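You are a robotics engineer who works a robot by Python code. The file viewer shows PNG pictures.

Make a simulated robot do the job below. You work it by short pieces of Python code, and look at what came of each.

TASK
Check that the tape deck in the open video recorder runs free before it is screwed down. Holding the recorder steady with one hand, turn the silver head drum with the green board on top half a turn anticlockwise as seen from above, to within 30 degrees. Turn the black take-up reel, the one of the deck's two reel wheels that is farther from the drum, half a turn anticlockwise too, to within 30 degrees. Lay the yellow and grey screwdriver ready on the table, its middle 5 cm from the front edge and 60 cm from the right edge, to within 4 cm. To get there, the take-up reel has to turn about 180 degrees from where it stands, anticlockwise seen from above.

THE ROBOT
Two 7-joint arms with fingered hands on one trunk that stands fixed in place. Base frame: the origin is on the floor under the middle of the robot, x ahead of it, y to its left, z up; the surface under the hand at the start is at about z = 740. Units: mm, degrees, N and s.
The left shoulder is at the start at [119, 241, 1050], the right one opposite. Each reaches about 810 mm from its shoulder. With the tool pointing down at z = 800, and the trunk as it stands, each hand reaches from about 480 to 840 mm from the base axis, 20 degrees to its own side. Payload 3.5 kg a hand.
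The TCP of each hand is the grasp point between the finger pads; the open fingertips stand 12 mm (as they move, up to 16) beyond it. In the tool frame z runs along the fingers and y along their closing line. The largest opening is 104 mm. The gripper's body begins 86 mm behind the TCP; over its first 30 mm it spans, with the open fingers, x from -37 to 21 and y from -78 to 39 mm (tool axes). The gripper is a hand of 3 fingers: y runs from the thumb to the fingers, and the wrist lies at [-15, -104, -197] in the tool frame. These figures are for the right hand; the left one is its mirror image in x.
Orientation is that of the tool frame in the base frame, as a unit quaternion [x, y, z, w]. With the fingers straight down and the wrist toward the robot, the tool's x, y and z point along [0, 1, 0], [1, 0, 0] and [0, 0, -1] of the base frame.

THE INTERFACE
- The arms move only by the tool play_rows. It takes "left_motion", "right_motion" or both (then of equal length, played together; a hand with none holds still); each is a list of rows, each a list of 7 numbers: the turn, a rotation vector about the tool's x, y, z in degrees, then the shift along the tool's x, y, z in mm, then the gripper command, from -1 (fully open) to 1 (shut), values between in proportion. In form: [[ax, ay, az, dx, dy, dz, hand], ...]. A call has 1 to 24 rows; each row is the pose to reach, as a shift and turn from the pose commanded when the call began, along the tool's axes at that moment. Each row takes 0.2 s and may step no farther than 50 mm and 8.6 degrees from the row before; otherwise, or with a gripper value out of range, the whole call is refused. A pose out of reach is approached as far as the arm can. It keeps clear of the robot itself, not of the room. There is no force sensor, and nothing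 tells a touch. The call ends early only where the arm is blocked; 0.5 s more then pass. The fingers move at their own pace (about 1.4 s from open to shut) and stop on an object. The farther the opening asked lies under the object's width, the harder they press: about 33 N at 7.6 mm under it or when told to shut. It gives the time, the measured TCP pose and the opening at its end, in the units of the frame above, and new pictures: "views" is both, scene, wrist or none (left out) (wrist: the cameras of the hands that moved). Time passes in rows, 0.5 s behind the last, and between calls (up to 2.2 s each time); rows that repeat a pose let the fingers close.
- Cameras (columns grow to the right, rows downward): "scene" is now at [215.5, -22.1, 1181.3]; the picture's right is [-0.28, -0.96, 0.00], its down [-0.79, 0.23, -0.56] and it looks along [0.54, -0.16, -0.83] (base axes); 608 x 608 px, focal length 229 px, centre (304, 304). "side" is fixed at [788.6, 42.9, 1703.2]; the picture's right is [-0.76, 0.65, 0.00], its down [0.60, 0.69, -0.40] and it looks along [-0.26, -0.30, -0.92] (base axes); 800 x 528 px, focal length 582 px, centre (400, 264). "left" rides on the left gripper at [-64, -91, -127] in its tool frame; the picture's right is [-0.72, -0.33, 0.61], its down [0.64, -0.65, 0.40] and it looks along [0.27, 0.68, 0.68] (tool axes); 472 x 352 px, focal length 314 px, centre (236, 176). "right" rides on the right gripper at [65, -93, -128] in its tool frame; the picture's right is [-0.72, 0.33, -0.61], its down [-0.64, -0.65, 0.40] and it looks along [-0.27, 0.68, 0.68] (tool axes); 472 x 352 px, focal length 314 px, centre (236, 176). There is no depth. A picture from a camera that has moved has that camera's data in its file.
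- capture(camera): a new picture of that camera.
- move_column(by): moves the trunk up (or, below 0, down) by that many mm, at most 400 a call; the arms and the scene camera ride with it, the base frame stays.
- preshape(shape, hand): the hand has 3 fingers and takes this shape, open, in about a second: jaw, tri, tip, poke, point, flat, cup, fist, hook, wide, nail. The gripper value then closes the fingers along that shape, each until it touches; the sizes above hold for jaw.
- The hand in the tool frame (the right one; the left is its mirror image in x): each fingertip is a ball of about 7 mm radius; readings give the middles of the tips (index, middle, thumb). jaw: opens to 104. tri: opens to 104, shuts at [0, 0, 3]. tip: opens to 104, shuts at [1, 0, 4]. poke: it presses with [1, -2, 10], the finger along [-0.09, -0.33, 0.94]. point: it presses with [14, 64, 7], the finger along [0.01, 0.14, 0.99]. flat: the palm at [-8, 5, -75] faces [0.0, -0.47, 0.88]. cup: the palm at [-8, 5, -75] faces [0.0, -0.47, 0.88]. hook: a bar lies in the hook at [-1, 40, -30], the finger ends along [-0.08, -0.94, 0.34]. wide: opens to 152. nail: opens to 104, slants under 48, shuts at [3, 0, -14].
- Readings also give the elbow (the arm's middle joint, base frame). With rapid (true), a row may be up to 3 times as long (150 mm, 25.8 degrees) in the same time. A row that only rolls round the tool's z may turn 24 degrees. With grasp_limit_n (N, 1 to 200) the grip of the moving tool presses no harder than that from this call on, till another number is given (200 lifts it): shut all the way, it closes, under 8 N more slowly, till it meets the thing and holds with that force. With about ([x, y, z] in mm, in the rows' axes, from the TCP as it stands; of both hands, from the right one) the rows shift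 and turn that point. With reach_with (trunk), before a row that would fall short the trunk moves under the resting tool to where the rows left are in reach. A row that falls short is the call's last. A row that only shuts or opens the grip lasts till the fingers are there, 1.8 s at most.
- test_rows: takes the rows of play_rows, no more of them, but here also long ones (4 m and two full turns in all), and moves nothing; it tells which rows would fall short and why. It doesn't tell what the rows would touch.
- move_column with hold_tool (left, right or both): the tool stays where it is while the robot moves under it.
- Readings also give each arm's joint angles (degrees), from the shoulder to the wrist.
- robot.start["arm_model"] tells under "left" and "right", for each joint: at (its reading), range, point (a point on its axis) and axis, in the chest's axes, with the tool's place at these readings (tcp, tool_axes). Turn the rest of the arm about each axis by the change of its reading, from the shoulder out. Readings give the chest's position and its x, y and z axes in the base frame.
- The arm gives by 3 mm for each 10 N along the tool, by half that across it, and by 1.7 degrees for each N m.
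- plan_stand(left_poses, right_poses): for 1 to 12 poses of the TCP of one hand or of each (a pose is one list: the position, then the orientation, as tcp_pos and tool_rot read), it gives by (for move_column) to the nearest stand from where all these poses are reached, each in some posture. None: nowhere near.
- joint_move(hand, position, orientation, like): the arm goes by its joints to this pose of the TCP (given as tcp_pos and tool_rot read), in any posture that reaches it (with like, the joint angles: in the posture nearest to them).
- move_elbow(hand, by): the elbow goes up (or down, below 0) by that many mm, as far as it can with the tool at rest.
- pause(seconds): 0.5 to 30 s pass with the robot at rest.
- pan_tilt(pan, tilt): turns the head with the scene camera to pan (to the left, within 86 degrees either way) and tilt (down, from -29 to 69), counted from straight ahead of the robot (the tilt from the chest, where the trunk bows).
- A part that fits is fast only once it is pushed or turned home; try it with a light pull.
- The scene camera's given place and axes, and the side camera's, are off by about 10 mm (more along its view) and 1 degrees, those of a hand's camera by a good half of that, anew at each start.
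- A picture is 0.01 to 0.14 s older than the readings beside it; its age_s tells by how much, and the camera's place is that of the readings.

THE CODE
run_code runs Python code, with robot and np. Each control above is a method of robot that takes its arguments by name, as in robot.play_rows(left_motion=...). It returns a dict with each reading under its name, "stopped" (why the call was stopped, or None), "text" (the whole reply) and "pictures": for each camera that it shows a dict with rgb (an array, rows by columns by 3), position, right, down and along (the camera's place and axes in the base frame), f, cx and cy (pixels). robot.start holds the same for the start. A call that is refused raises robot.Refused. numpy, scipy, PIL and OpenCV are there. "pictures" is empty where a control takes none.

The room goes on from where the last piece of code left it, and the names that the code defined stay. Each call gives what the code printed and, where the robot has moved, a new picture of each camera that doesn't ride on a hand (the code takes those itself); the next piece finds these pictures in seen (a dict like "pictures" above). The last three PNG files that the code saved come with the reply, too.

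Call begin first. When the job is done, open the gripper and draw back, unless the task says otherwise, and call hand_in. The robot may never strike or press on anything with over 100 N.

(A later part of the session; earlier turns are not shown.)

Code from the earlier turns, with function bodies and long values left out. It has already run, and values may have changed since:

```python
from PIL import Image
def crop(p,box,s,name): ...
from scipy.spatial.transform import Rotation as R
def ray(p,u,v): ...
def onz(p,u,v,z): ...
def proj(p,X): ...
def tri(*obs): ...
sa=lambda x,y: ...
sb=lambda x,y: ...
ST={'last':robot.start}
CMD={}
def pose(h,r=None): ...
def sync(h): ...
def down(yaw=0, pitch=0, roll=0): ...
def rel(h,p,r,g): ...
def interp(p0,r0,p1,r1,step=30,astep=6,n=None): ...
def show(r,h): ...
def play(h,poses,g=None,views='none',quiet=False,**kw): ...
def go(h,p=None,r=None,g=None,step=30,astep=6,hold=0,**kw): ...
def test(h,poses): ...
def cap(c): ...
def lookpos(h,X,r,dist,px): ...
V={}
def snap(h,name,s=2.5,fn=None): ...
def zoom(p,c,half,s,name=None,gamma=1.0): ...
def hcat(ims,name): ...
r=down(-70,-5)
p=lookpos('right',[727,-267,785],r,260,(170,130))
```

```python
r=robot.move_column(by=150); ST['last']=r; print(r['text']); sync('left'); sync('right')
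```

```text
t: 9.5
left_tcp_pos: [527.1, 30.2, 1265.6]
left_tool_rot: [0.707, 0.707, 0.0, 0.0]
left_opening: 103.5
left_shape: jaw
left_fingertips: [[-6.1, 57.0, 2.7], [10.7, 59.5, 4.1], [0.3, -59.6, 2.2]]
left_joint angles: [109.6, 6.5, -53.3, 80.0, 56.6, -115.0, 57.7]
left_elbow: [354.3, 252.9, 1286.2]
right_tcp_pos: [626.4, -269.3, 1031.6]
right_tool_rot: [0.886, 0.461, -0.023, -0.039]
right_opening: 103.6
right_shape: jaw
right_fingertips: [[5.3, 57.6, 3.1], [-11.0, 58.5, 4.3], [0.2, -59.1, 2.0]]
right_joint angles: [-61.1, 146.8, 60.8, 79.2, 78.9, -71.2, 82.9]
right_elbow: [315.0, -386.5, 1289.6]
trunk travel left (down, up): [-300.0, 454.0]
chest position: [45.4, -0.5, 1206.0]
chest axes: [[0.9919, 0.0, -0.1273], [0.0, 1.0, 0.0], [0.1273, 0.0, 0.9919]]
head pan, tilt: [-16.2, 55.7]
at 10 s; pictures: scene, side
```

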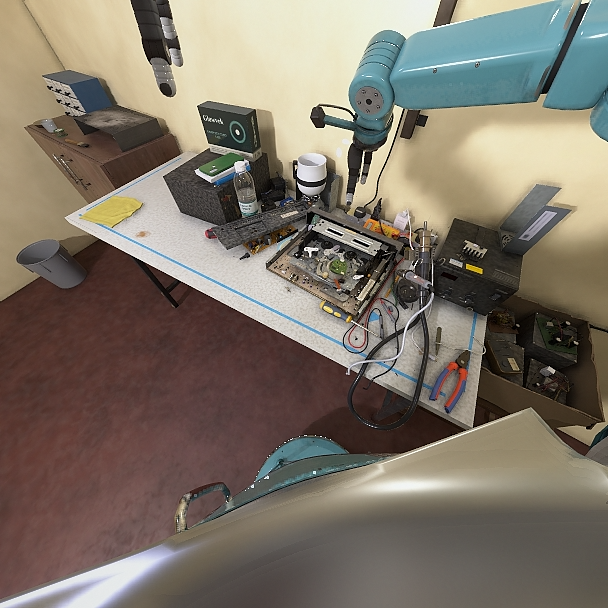

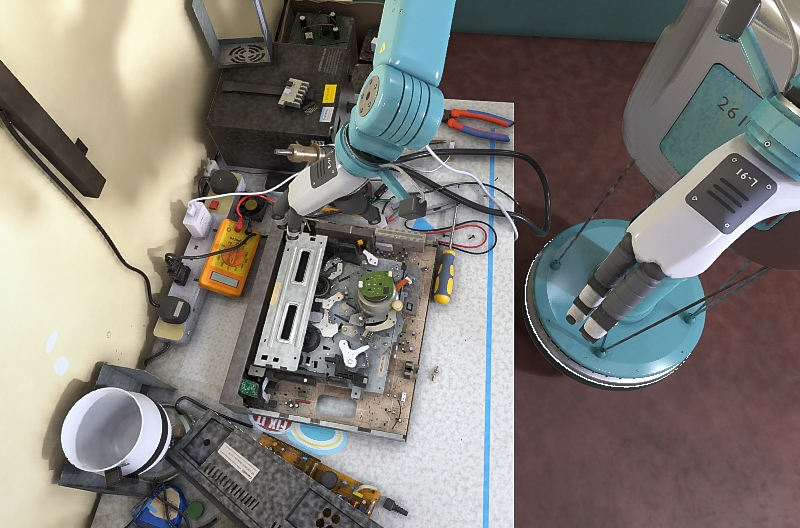

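```python
from scipy.optimize import least_squares
V['scene_hi']=seen['scene']
AM=robot.start['arm_model']
def chest(r=None):
    r=r or ST['last']; A=np.array(r['chest axes'],float).T
    return np.array(r['chest position'],float),R.from_matrix(A).as_matrix()
def chest_at(z):
    t=(z-1056.4)/(1206-1056.4); x=99.9+(45.4-99.9)*t; a=16.13+(7.31-16.13)*t
    return np.array([x,0,z]),R.from_euler('y',a,degrees=True).as_matrix()
def rod(a,t):
    K=np.array([[0,-a[2],a[1]],[a[2],0,-a[0]],[-a[1],a[0],0]]);return np.eye(3)+np.sin(t)*K+(1-np.cos(t))*K@K
_AX={h:[np.array(a)/np.linalg.norm(a) for a in AM[h]['axis']] for h in AM}
_TA={h:R.from_matrix(np.array(AM[h]['tool_axes']).T).as_matrix() for h in AM}
def fk(h,q,ch=None,allp=False):
    m=AM[h]; ch=ch or chest(); Rm=ch[1].copy();t=ch[0].copy();pts=[]
    for i in range(7):
        pt=np.array(m['point'][i]);pts.append(Rm@pt+t)
        Ri=rod(_AX[h][i],np.radians(q[i]-m['at'][i]))
        t=t+Rm@(pt-Ri@pt);Rm=Rm@Ri
    p=Rm@np.array(m['tcp'])+t;Rt=Rm@_TA[h]
    return (p,Rt,pts) if allp else (p,Rt)
def ik(h,p,r,q0,ch=None,margin=3,w=0.02):
    lo,hi=np.array(AM[h]['range']).T; Rd=r.as_matrix(); q0=np.clip(q0,lo+margin+.01,hi-margin-.01); ch=ch or chest()
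    def f(q):
        a,b=fk(h,q,ch); E=Rd.T@b
        return np.r_[a-p,R.from_matrix(E).as_rotvec()*200,(q-q0)*w]
    s=least_squares(f,q0,bounds=(lo+margin,hi-margin),max_nfev=60)
    return s.x,np.linalg.norm(s.fun[:6])
def iks(h,p,r,ch=None,n=12,margin=3):
    lo,hi=np.array(AM[h]['range']).T; out=[]; rng=np.random.default_rng(0)
    for k in range(n):
        q,e=ik(h,np.array(p,float),r,lo+(hi-lo)*(0.15+0.7*rng.random(7)),ch,margin,w=0.003)
        if e<1.0:
            out.append((min(np.min(q-lo),np.min(hi-q)),q,fk(h,q,ch,True)[2][3]))
    out.sort(key=lambda a:-a[0]); return out
for h in ('left','right'):
    a,b,pts=fk(h,ST['last'][h+'_joint angles'],allp=True);print(a,pose(h)[0],pts[3],pts[5],pts[6])
for m,q,e in iks('right',[680,-240,860],down(-45,0)): print(round(m),q,e)
print()
for m,q,e in iks('right',[588,-256,810],down(0,0)): print(round(m),q,e)
```

```text
[ 526.    30.  1266.2] [ 527.1   30.2 1265.6] [ 356.9  251.3 1284.5] [ 420.9   45.5 1463.1] [ 454.2   45.4 1419.3]
[ 626.5 -270.9 1032.6] [ 626.4 -269.3 1031.6] [ 317.8 -385.2 1288.3] [ 547.7 -233.5 1238.6] [ 571.4 -250.2 1191.8]
39 [ 81.1  16.2 -88.   47.7  42.1 -72.6  87.4] [ 351.3 -297.7 1121.5]
38 [  88.5   15.3 -107.    47.7 -123.    66.7  -87.3] [ 358.6 -294.  1149.4]
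37 [  89.7   14.9 -110.3   47.7   59.6  -65.5   93.5] [ 359.7 -292.4 1154.2]
32 [  84.    16.1  -95.4   47.7 -132.1   70.4  -90.3] [ 354.3 -297.4 1132.4]
31 [ 64.7   8.5 -40.9  47.7   3.5 -80.1  69.2] [ 330.5 -266.9 1059.4]
31 [ 64.3   8.1 -39.6  47.7   2.3 -80.2  68.6] [ 329.9 -265.3 1058.1]
30 [ 63.5   7.  -36.1  47.7  -0.7 -80.2  67. ] [ 328.5 -260.8 1054.8]
28 [ 61.9   4.5 -29.1  47.7  -6.9 -80.   63.8] [ 325.7 -250.8 1049. ]
17 [  96.5   11.  -130.2   47.7 -104.    57.8  -82.9] [ 365.2 -277.1 1180.8]
14 [ 58.9  -9.    4.1  47.7 -36.6 -74.4  49.6] [ 316.7 -196.  1040.6]
3 [ 62.7 -20.   33.   47.7 -61.1 -64.9  40.8] [ 316.6 -152.5 1059.4]

58 [ 54.1  41.5 -61.9  86.2  33.  -57.1  47.1] [ 251.2 -422.  1047.1]
55 [ 47.8  38.4 -51.3  86.2  30.1 -60.3  41. ] [ 241.6 -410.6 1024.8]
47 [ 35.   23.9 -23.5  86.2  18.9 -68.5  21.3] [ 218.8 -352.7  967.4]
43 [ 33.3  19.6 -17.6  86.2  15.8 -70.   16.2] [ 215.4 -333.9  957.3]
42 [  82.3   43.9 -105.4   86.2   40.7  -43.4   70.4] [ 291.7 -430.1 1134.8]
23 [  73.8   44.8  -92.5   86.2 -141.    47.6 -116.7] [ 279.4 -433.3 1109. ]
19 [  59.5   43.3  -70.6   86.2 -144.9   54.4 -128.1] [ 259.3 -428.1 1065.2]
12 [  43.7   35.3  -43.6   86.2 -152.5   62.6 -143.9] [ 234.7 -399.1 1008.3]
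at 10 s; pictures: none, as the robot has not moved
```

```python
q0=np.array(ST['last']['right_joint angles'])
pt=np.array([560,-260,1040.]);rt=down(-20,0)
q1,e=ik('right',pt,rt,np.array([70,35,-60,86,33,-70,47.]));print(q1,e)
for t in np.linspace(0,1,9):
    a,b,pts=fk('right',q0+(q1-q0)*t,allp=True);print(a,b[:,2],pts[3],pts[5])
```

```text
[  74.7   43.9  -53.3  106.7   43.1 -100.5   64.2] 0.005987063466778735
[ 626.5 -270.9 1032.6] [-0.1  0.  -1. ] [ 317.8 -385.2 1288.3] [ 547.7 -233.5 1238.6]
[ 598.3 -443.3 1110.6] [ 0.  -0.1 -1. ] [ 252.9 -443.8 1327.8] [ 516.  -352.9 1297.9]
[ 523.4 -572.2 1141.3] [ 0.  -0.2 -1. ] [ 180.7 -491.4 1328.9] [ 458.4 -456.5 1321.3]
[ 447.4 -640.9 1113.6] [-0.  -0.1 -1. ] [ 122.1 -524.7 1293.2] [ 401.9 -527.6 1301. ]
[ 409.3 -644.9 1049.1] [-0.1  0.  -1. ] [  94.1 -541.1 1233.2] [ 373.2 -553.9 1250.3]
[ 421.8 -591.4  986.7] [-0.1  0.1 -1. ] [ 104.9 -539.3 1168.7] [ 383.2 -530.5 1198.5]
[ 470.2 -496.4  959.6] [-0.1  0.2 -1. ] [ 151.1 -519.5 1120.8] [ 419.5 -461.  1174.6]
[ 525.2 -379.5  980.5] [-0.1  0.1 -1. ] [ 218.5 -483.4 1105.8] [ 453.6 -357.7 1191.3]
[ 560. -260. 1040.] [-0.  0. -1.] [ 287.2 -433.6 1129.8] [ 456.8 -238.5 1237.3]
at 10 s; pictures: none, as the robot has not moved
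```

```python
pt=np.array([500,-280,1150.]);rt=down(-5,10)
print(test('right',[(pt,rt)]))
go('right',pt,rt)
q1,e=ik('right',pt,rt,np.array([70,35,-60,86,33,-70,47.]));print(q1,e)
```

```text
every row is in reach
right fingertips at the last pose, as now bent (base frame): [[558.0, -280.0, 1158.0], [557.0, -297.0, 1157.0], [442.0, -276.0, 1138.0]]
right t 11.2 pos [ 498.2 -280.5 1150.9] err [-1.8 -0.5  0.9] aerr 0.4 open 103.6 J [-35.3, 116.3, 61.8, 124.7, 71.3, -70.3, 68.5] stop None
[ 82.8  58.3 -44.9 123.9  58.2 -98.6  55. ] 0.006925276990286133
at 11 s; pictures: scene, side
```

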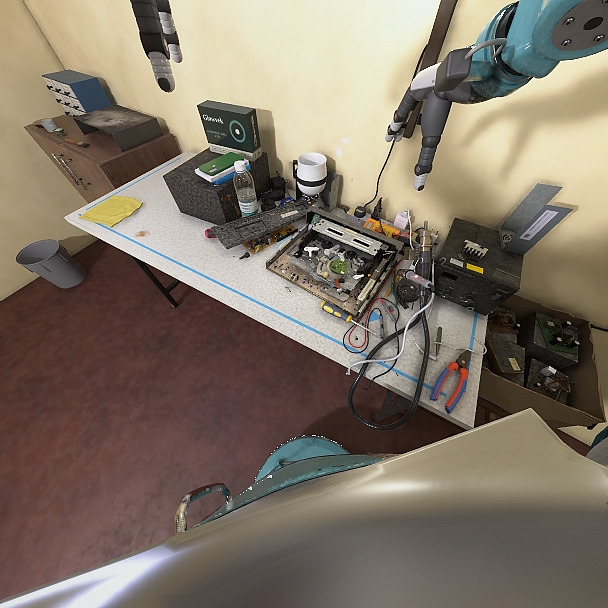

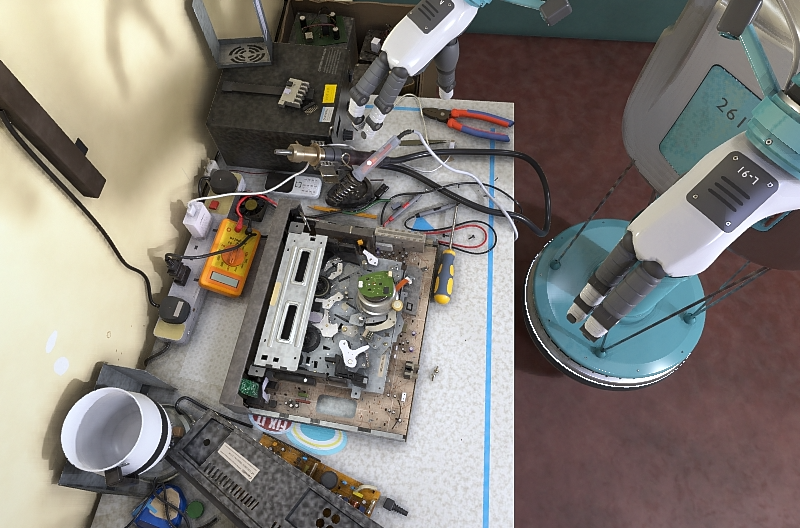

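```python
def jmove(h,p,r,like=None):
    a=dict(hand=h,position=[float(x) for x in p],orientation=[float(x) for x in r.as_quat()])
    if like is not None: a['like']=[float(x) for x in like]
    res=robot.joint_move(**a); ST['last']=res; CMD[h]=(np.array(p,float),r); show(res,h); 
    if res['stopped']: sync(h)
    return res
try:
    r=jmove('right',pt,rt,q1); print(r['text'])
except robot.Refused as e: print('refused',e)
```

```text
right t 15.4 pos [ 500.4 -280.7 1149.6] err [ 0.4 -0.7 -0.4] aerr 0.2 open 103.6 J [81.5, 57.7, -43.4, 124.0, 57.8, -99.3, 54.6] stop None
t: 15.4
left_tcp_pos: [526.6, 30.5, 1267.2]
left_tool_rot: [0.707, 0.707, 0.0, 0.0]
left_opening: 103.5
left_shape: jaw
left_fingertips: [[-6.1, 57.0, 2.7], [10.7, 59.5, 4.1], [0.3, -59.6, 2.2]]
left_joint angles: [110.0, 6.3, -53.2, 79.5, 56.7, -115.2, 57.5]
left_elbow: [356.3, 249.5, 1286.5]
right_tcp_pos: [500.4, -280.7, 1149.6]
right_tool_rot: [0.735, 0.673, 0.059, 0.063]
right_opening: 103.6
right_shape: jaw
right_fingertips: [[5.3, 57.6, 3.1], [-11.0, 58.5, 4.3], [0.2, -59.1, 2.0]]
right_joint angles: [81.5, 57.7, -43.4, 124.0, 57.8, -99.3, 54.6]
right_elbow: [245.0, -486.1, 1173.8]
trunk travel left (down, up): [-300.0, 454.0]
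chest position: [46.8, -0.3, 1203.8]
chest axes: [[0.9917, 0.0, -0.1286], [0.0, 1.0, 0.0], [0.1286, 0.0, 0.9917]]
head pan, tilt: [-16.2, 55.7]
at 15 s; pictures: scene, side
```

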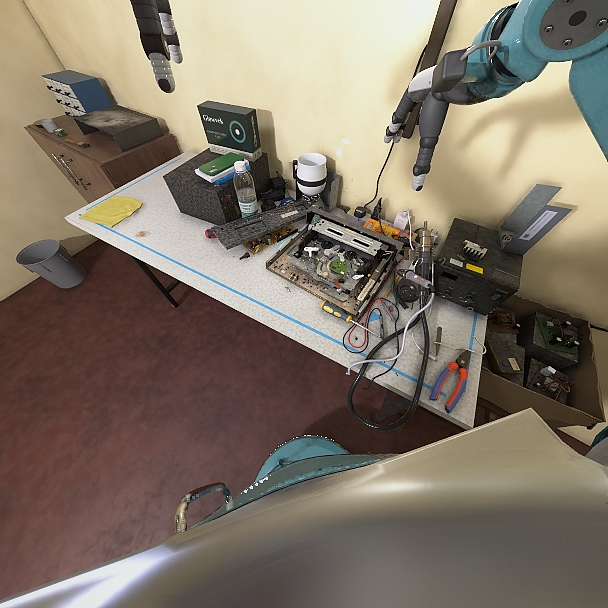

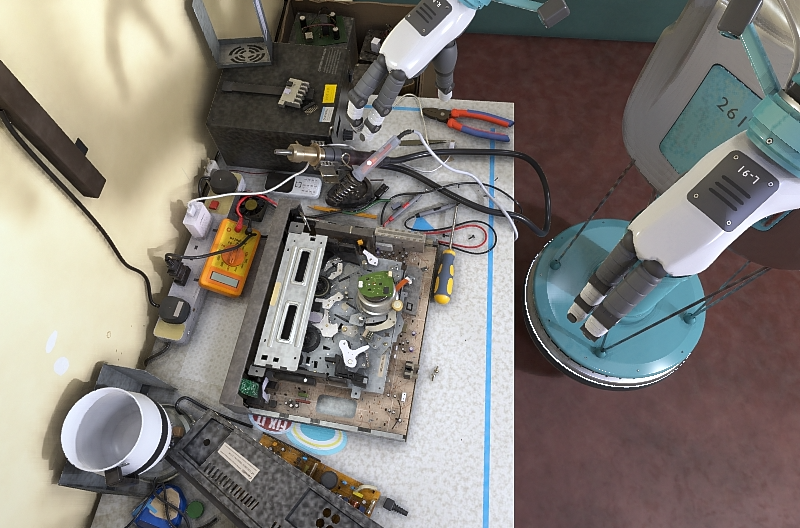

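```python
def tips_z(p,r,tips=((6,59,3),(-11,59,4),(0,-60,2))):
    return min((p+r.apply(t))[2] for t in tips)-8
plan=[]
for nm,(yaw,pit,rol),X,dist,px in [('r4',(-60,0,0),[670,-250,790],290,(170,130)),('r5',(-60,18,0),[670,-250,790],330,(170,200)),('r6',(-40,-22,0),[690,-250,790],270,(170,130)),('r7',(10,0,0),[670,-250,790],290,(170,130))]:
    r=down(yaw,pit,rol);p=lookpos('right',X,r,dist,px); print(nm,p,tips_z(p,r)); plan.append((nm,p,r))
print(test('right',[(np.array([560,-200,980.]),down(-30))]+[(p,r) for _,p,r in plan]))
```

```text
r4 [ 566.9 -187.4  873.1] 861.0688598096225
r5 [ 596.7 -144.8  898.4] 869.9968085102863
r6 [ 606.7 -256.4  888. ] 854.1923070726452
r7 [ 575.9 -325.5  873.1] 861.0688598096225
every row is in reach
right fingertips at the last pose, as now bent (base frame): [[632.0, -310.0, 870.0], [636.0, -326.0, 869.0], [518.0, -336.0, 871.0]]
at 15 s; pictures: scene, side
```

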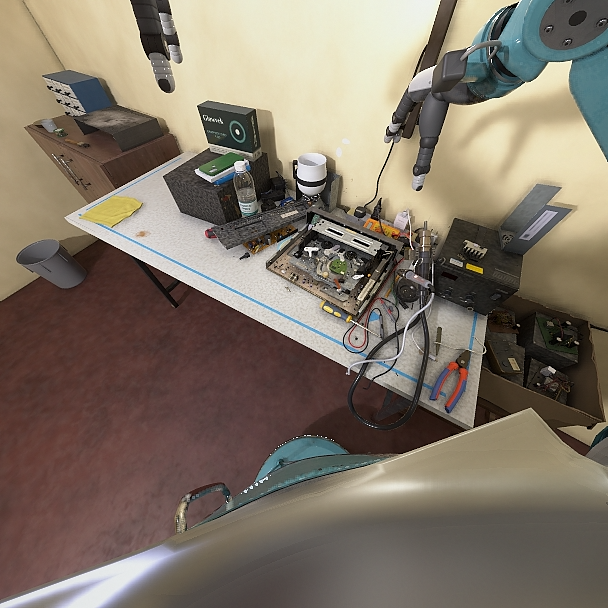

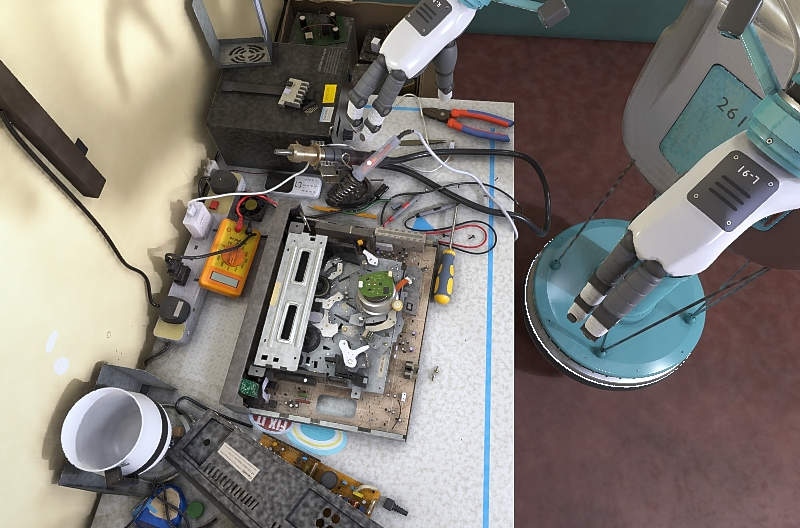

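```python
go('left',[520,220,1080],down(-10,10))
go('right',[560,-200,980.],down(-30))
for nm,p,r in plan[:3]:
    go('right',p,r,hold=2); snap('right',nm)
```

```text
left t 17.7 pos [ 520.9  221.3 1081.8] err [0.9 1.3 1.8] aerr 0.2 open 103.5 J [85.2, 59.0, -64.2, 123.2, 56.0, -76.7, 52.1] stop None
right t 19.6 pos [ 561.6 -199.6  980.3] err [1.6 0.4 0.3] aerr 0.3 open 103.6 J [72.0, 32.8, -61.4, 102.8, 33.1, -105.1, 80.2] stop None
right t 21.5 pos [ 565.6 -188.7  872.5] err [-1.3 -1.3 -0.6] aerr 0.2 open 103.6 J [64.1, 19.2, -64.9, 82.1, 21.5, -109.9, 105.3] stop None
right t 22.8 pos [ 594.8 -143.5  901.2] err [-1.9  1.3  2.8] aerr 0.1 open 103.6 J [69.9, 4.8, -75.0, 67.5, 9.0, -113.7, 107.7] stop None
right t 25.1 pos [ 605.5 -254.4  887.1] err [-1.2  2.  -0.9] aerr 0.2 open 103.6 J [69.6, 27.4, -54.5, 64.5, 44.8, -91.3, 66.0] stop None
at 25 s; pictures: scene, side, r4.png, r5.png, r6.png
```

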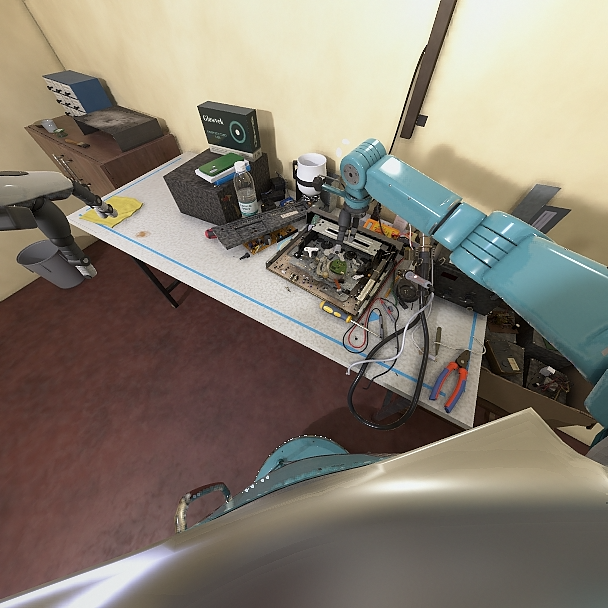

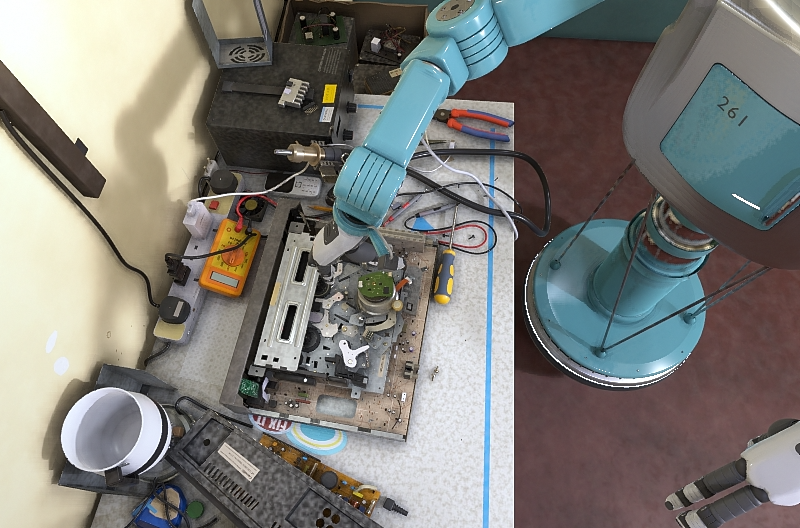

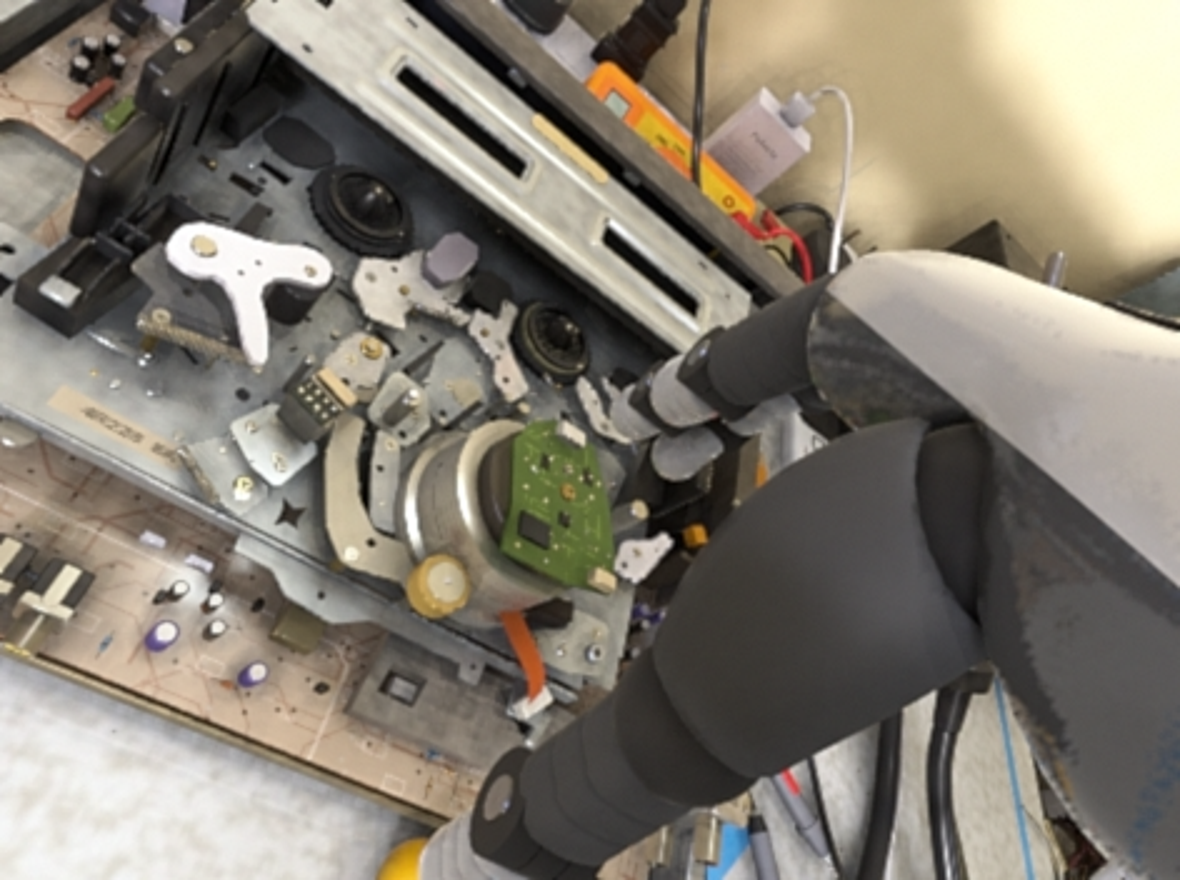

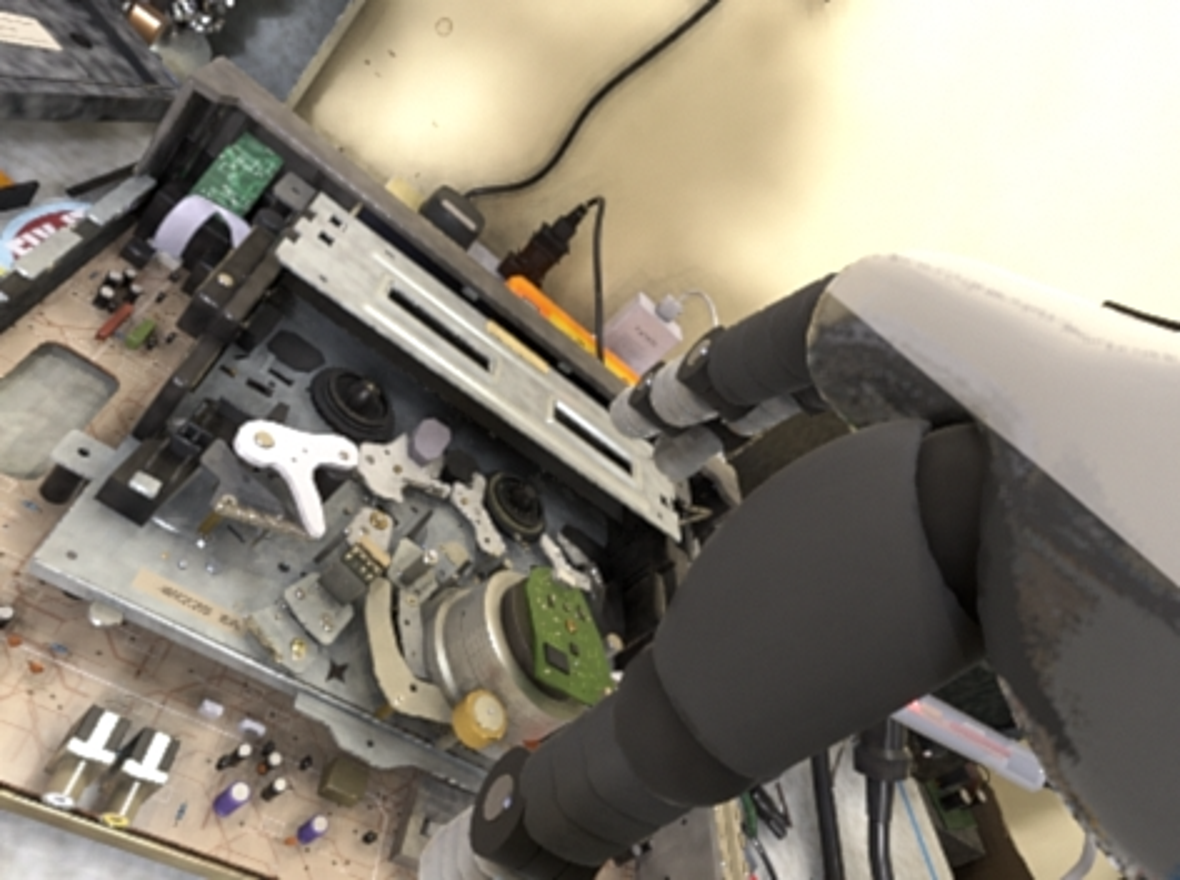

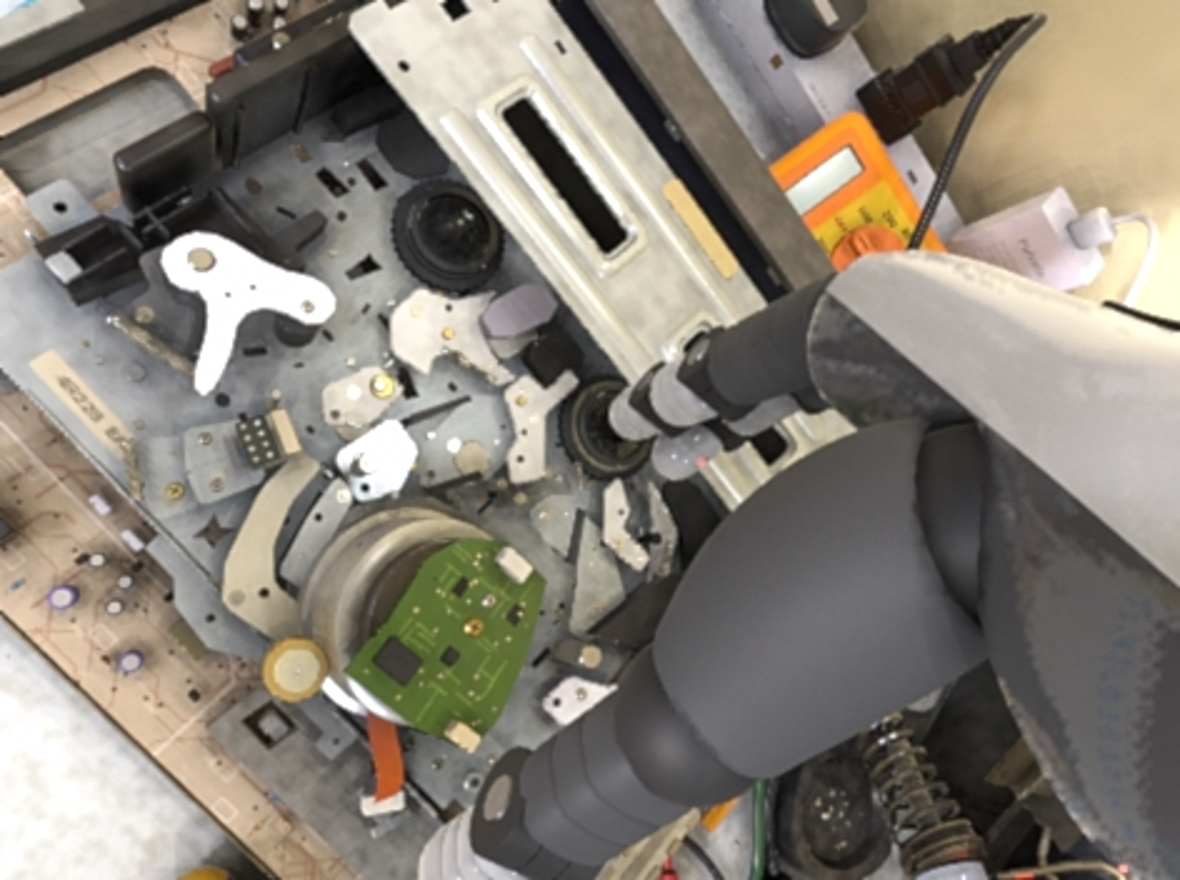

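```python
plan2=[]
for nm,(yaw,pit,rol),X,dist,px in [('r7',(10,0,0),[660,-240,790],310,(170,130)),('r8',(45,-5,0),[640,-210,790],330,(170,130)),('r9',(-5,0,0),[720,-150,780],300,(170,130))]:
    r=down(yaw,pit,rol);p=lookpos('right',X,r,dist,px); print(nm,p,tips_z(p,r)); plan2.append((nm,p,r))
print(test('right',[(p,r) for _,p,r in plan2]))
go('right',CMD['right'][0]+[0,0,15])
for nm,p,r in plan2:
    go('right',p,r,hold=2); snap('right',nm)
```

```text
r7 [ 552.3 -317.4  887.6] 875.6253328999412
r8 [ 593.4 -337.2  913.4] 896.2337427692948
r9 [ 602.8 -197.7  870.3] 858.3470963547818
every row is in reach
right fingertips at the last pose, as now bent (base frame): [[661.0, -197.0, 867.0], [661.0, -214.0, 866.0], [544.0, -193.0, 868.0]]
right t 25.7 pos [ 606.  -256.5  901.5] err [-0.7 -0.1 -1.5] aerr 0.2 open 103.6 J [70.8, 27.7, -54.0, 65.1, 45.2, -93.1, 65.8] stop None
right t 28.2 pos [ 552.9 -317.3  886. ] err [ 0.6  0.1 -1.6] aerr 0.3 open 103.6 J [53.4, 57.9, -53.7, 99.3, 51.4, -57.5, 28.6] stop None
right t 30.1 pos [ 594.8 -336.9  913. ] err [ 1.4  0.3 -0.4] aerr 0.4 open 103.6 J [67.2, 47.3, -52.9, 67.7, 84.2, -67.7, -34.8] stop None
right t 32.6 pos [ 603.8 -199.4  869.8] err [ 1.  -1.7 -0.5] aerr 0.3 open 103.6 J [60.3, 33.7, -60.6, 89.0, 30.2, -72.3, 54.5] stop None
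at 33 s; pictures: scene, side, r7.png, r8.png, r9.png
```

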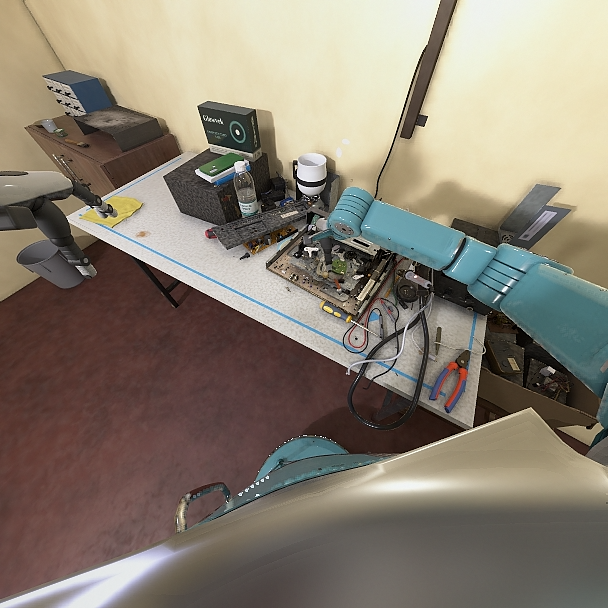

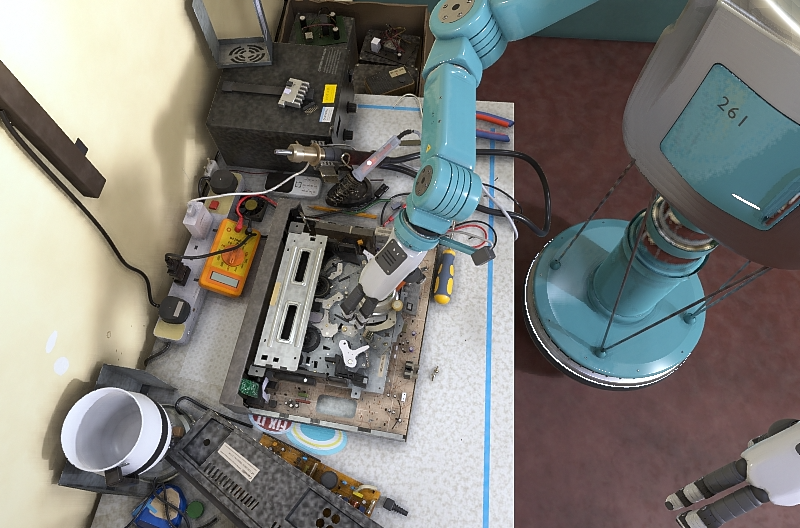

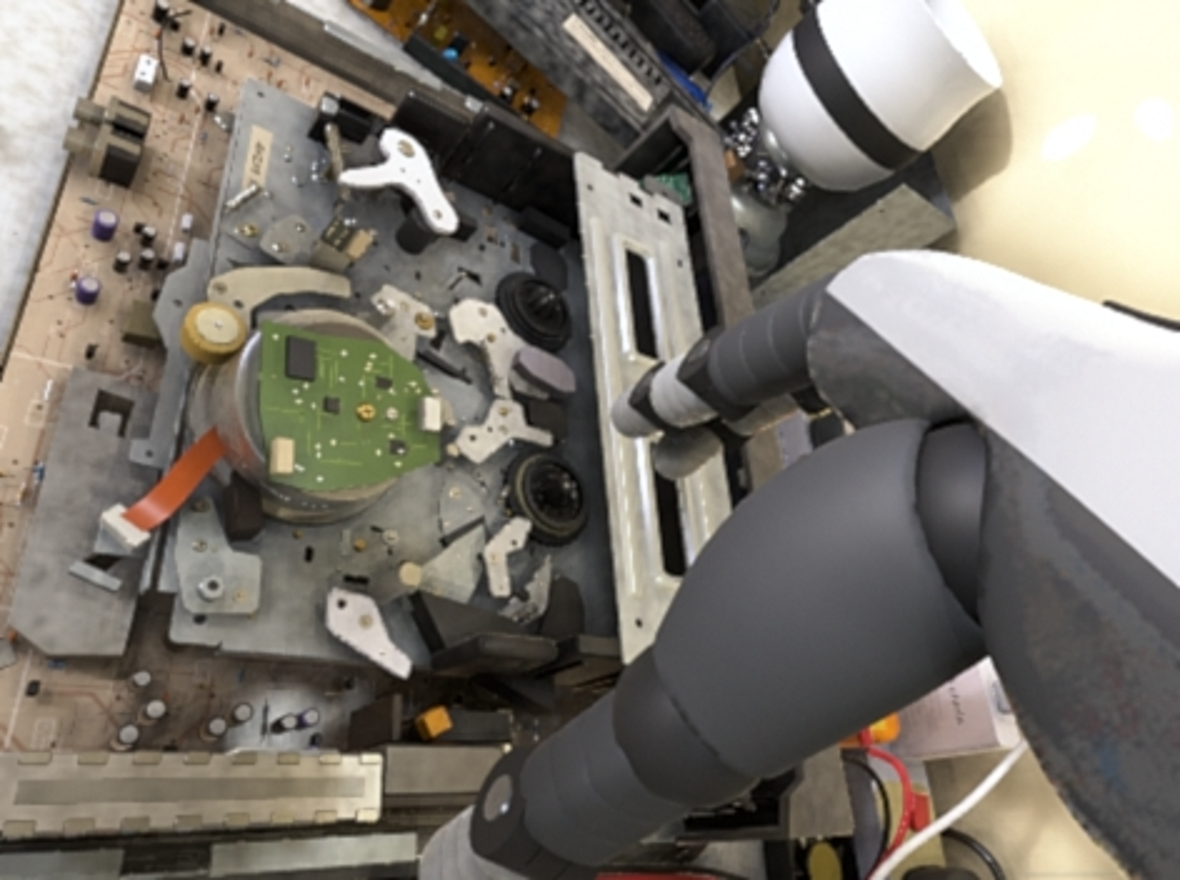

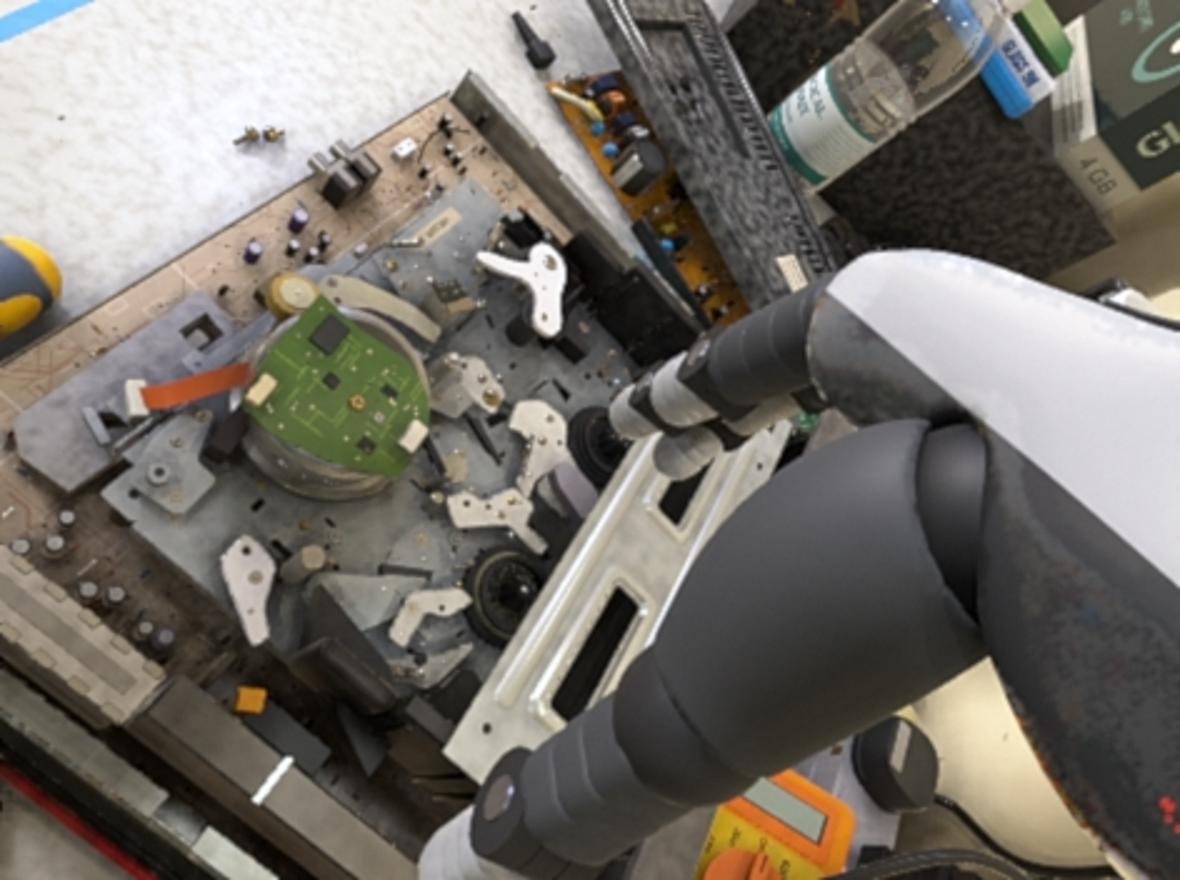

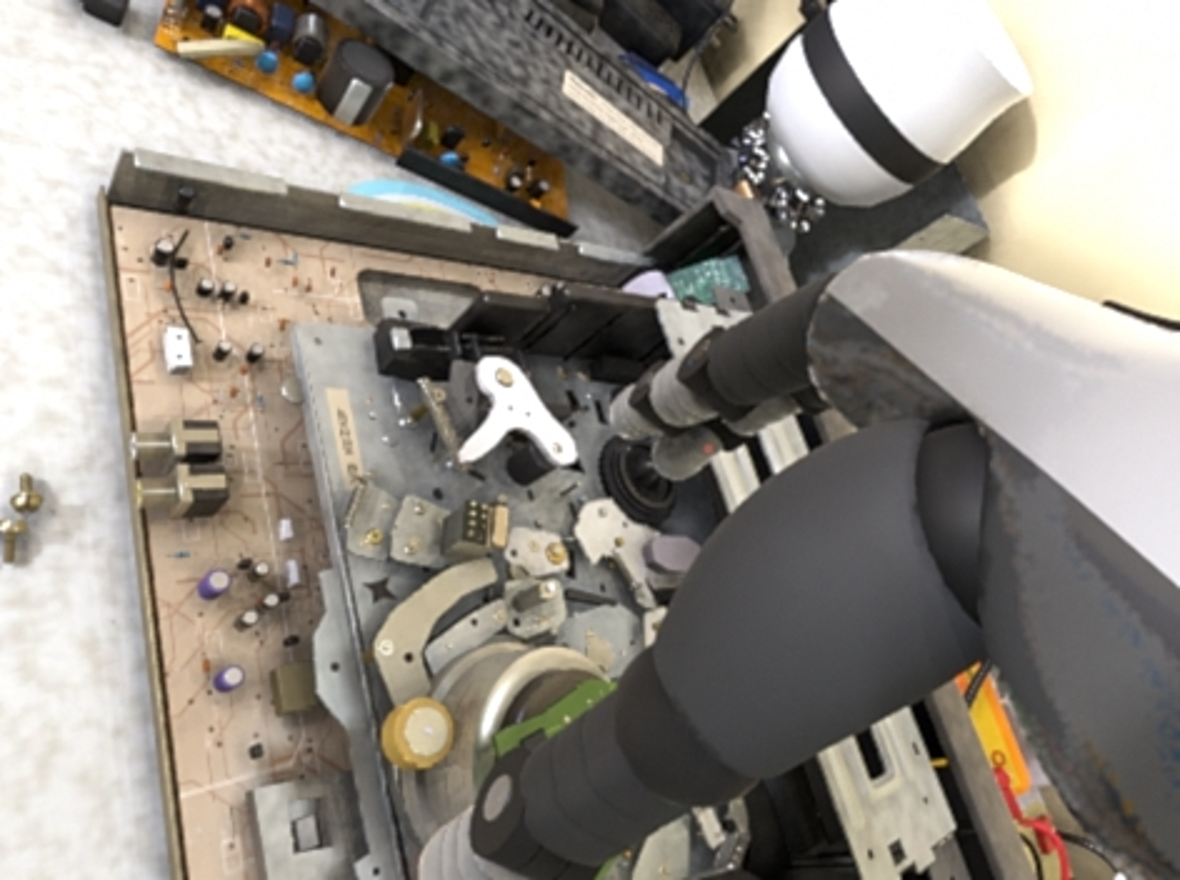

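```python
OBS={
'A':dict(r1=(233,117),r3=(115,310),r4=(205,246),r5=(265,440),r6=(201,260),r7=(406,148),r8=(550,262),r9=(505,377)),
'B':dict(r1=(299,177),r2=(252,62),r3=(244,376),r4=(311,270),r5=(344,455),r6=(309,307),r7=(439,219),r8=(546,318),r9=(557,448)),
'drumC':dict(r1=(350,417),r2=(371,360),r3=(443,781),r4=(568,491),r5=(571,626),r6=(473,627),r7=(366,412),r8=(357,402)),
'roller':dict(r1=(190,400),r2=(172,361),r3=(195,858),r4=(445,579),r5=(486,714),r6=(298,671),r7=(216,325),r8=(296,292),r9=(427,730)),
'barE':dict(r1=(416,70),r3=(373,136),r4=(307,48),r6=(404,66),r7=(590,187)),
'barF':dict(r1=(615,469),r7=(639,623),r8=(487,728)),
'G':dict(r1=(326,276),r2=(306,186),r3=(317,487),r4=(371,347),r5=(379,520),r6=(382,385),r7=(424,322),r8=(492,398),r9=(556,553)),
'H':dict(r1=(139,270),r2=(69,206),r3=(30,609),r4=(243,487),r5=(297,650),r6=(175,492),r7=(249,230),r9=(373,538)),
'I':dict(r4=(256,673),r5=(318,824),r6=(130,661),r7=(87,285),r8=(253,248),r9=(232,677)),
'J':dict(r2=(471,517),r1=(420,562),r7=(366,621),r8=(256,576),r6=(581,695)),
'chip':dict(r1=(281,402),r2=(287,356),r3=(346,831),r4=(535,529),r5=(556,659),r6=(398,661),r7=(302,359),r8=(331,334)),
'wconn':dict(r1=(397,387),r2=(421,317),r3=(491,696),r6=(516,563),r7=(432,412),r8=(414,435),r4=(573,433)),
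'tconn':dict(r1=(313,490),r2=(344,457),r4=(603,579),r6=(464,736),r7=(283,454),r8=(262,388)),
'star':dict(r2=(101,258),r3=(77,668),r4=(290,514),r5=(337,671),r6=(212,531),r9=(381,589)),
'O':dict(r2=(117,305),r3=(105,758),r4=(351,554),r6=(236,598),r7=(219,288),r9=(386,648)),
'P':dict(r2=(376,162),r3=(398,433),r4=(404,290),r5=(397,470),r6=(447,333),r8=(549,445),r7=(490,338)),
}
def adj(p,dx,df=1.0):
    # dx: shift (camera axes) and rotation vector (camera axes, deg)
    M=np.array([p['right'],p['down'],p['along']]).T; M=R.from_matrix(M).as_matrix()
    M2=M@R.from_rotvec(np.radians(dx[3:6])).as_matrix()
    q=dict(p); q['position']=p['position']+M@dx[:3]; q['right'],q['down'],q['along']=M2.T; q['f']=p['f']*df
    return q
names=sorted({v for o in OBS.values() for v in o}); keys=list(OBS)
X0=np.array([tri(*[(V[v],x/2.5,y/2.5) for v,(x,y) in OBS[k].items()])[0] for k in keys])
def unpack(x): return x[:6],x[6:6+6*len(names)].reshape(-1,6),x[6+6*len(names):].reshape(-1,3)
def fba(x):
    c,pv,X=unpack(x); cams={n:adj(V[n],c+pv[i]) for i,n in enumerate(names)}
    res=[(proj(cams[v],X[j])-np.array(uv)/2.5)/0.5 for j,k in enumerate(keys) for v,uv in OBS[k].items()]
    return np.r_[np.concatenate(res),c[:3]/6,c[3:]/0.7,(pv/np.array([.5,.5,.5,.12,.12,.12])).ravel()]
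s=least_squares(fba,np.r_[np.zeros(6+6*len(names)),X0.ravel()],loss='soft_l1')
c,pv,X=unpack(s.x); np.set_printoptions(precision=2)
print('cam',c,'rms px',np.sqrt(np.mean((s.fun[:-6-6*len(names)]*.5)**2)));print(pv)
PT=dict(zip(keys,X))
for k,x0 in zip(keys,X0): print(k,PT[k],PT[k]-x0)
CAL={'right':c.copy(),'left':np.zeros(6)}
W={n:adj(V[n],c+pv[i]) for i,n in enumerate(names)}
cov=np.linalg.inv(s.jac.T@s.jac);print(np.sqrt(np.diag(cov))[:6],np.sqrt(np.diag(cov))[-3:])
```

```text
cam [ 0.94 -2.69 -6.23 -0.4  -0.4  -0.29] rms px 0.3659353330826032
[[-0.03 -0.11  0.17  0.03 -0.02  0.  ]
 [ 0.11  0.   -0.11  0.03  0.04  0.  ]
 [ 0.2  -0.06 -0.22  0.    0.01 -0.03]
 [ 0.42  0.37  0.1  -0.08  0.12 -0.02]
 [-0.11 -0.45 -0.22  0.1  -0.08  0.  ]
 [-0.52 -0.2   0.16 -0.   -0.05  0.06]
 [-0.7   0.29 -0.13 -0.04 -0.07 -0.03]
 [ 0.02  0.12  0.24 -0.05 -0.02 -0.01]
 [ 0.32  0.01 -0.02 -0.    0.09  0.01]]
A [ 701.12 -178.42  803.35] [ 1.48  3.4  -1.57]
B [ 690.36 -207.88  802.46] [ 1.16  2.96 -1.09]
drumC [ 592.23 -252.27  815.37] [-0.65  1.93 -0.4 ]
roller [ 583.43 -203.95  801.17] [-1.34  2.67 -0.19]
barE [ 764.53 -234.19  818.41] [ 2.6   2.96 -1.02]
barF [ 613.93 -365.32  819.55] [ 1.9  -1.81 -4.99]
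G [ 672.12 -234.61  775.56] [ 0.84  2.23 -1.93]
H [ 636.66 -171.6   774.95] [-0.25  3.8  -0.57]
I [ 584.96 -159.52  757.73] [-1.78  3.11 -2.58]
J [ 560.74 -301.15  784.52] [-1.08  0.67 -3.25]
chip [ 585.42 -228.92  818.99] [-0.92  2.41 -0.17]
wconn [ 609.97 -265.29  816.95] [-0.46  1.75 -0.38]
tconn [ 561.48 -247.75  816.38] [-1.38  2.07 -0.35]
star [ 624.09 -182.12  773.06] [-0.4   3.55  0.59]
O [ 603.95 -188.64  784.79] [-1.3   3.24  0.5 ]
P [ 691.26 -257.33  778.92] [ 1.16  2.09 -2.3 ]
[1.46 1.24 1.91 0.23 0.18 0.24] [0.74 0.76 1.97]
at 33 s; pictures: none, as the robot has not moved
```

```python
RC=np.array([722,-259,778.])
def grid(ims,name,ncol):
    w,h=ims[0].size; nr=(len(ims)+ncol-1)//ncol; o=Image.new('RGB',(w*ncol,h*nr))
    for i,im in enumerate(ims): o.paste(im,((i%ncol)*w,(i//ncol)*h))
    o.save(name)
vs=['r1','r3','r4','r5','r6','r7']; zz=[zoom(W[v],RC,32,7,gamma=0.5) for v in vs]
grid([z[0] for z in zz],'a.png',3); print([z[1] for z in zz])
```

```text
[(131, 55), (128, 106), (117, 57), (113, 134), (148, 69), (180, 93)]
at 33 s; pictures: a.png
```

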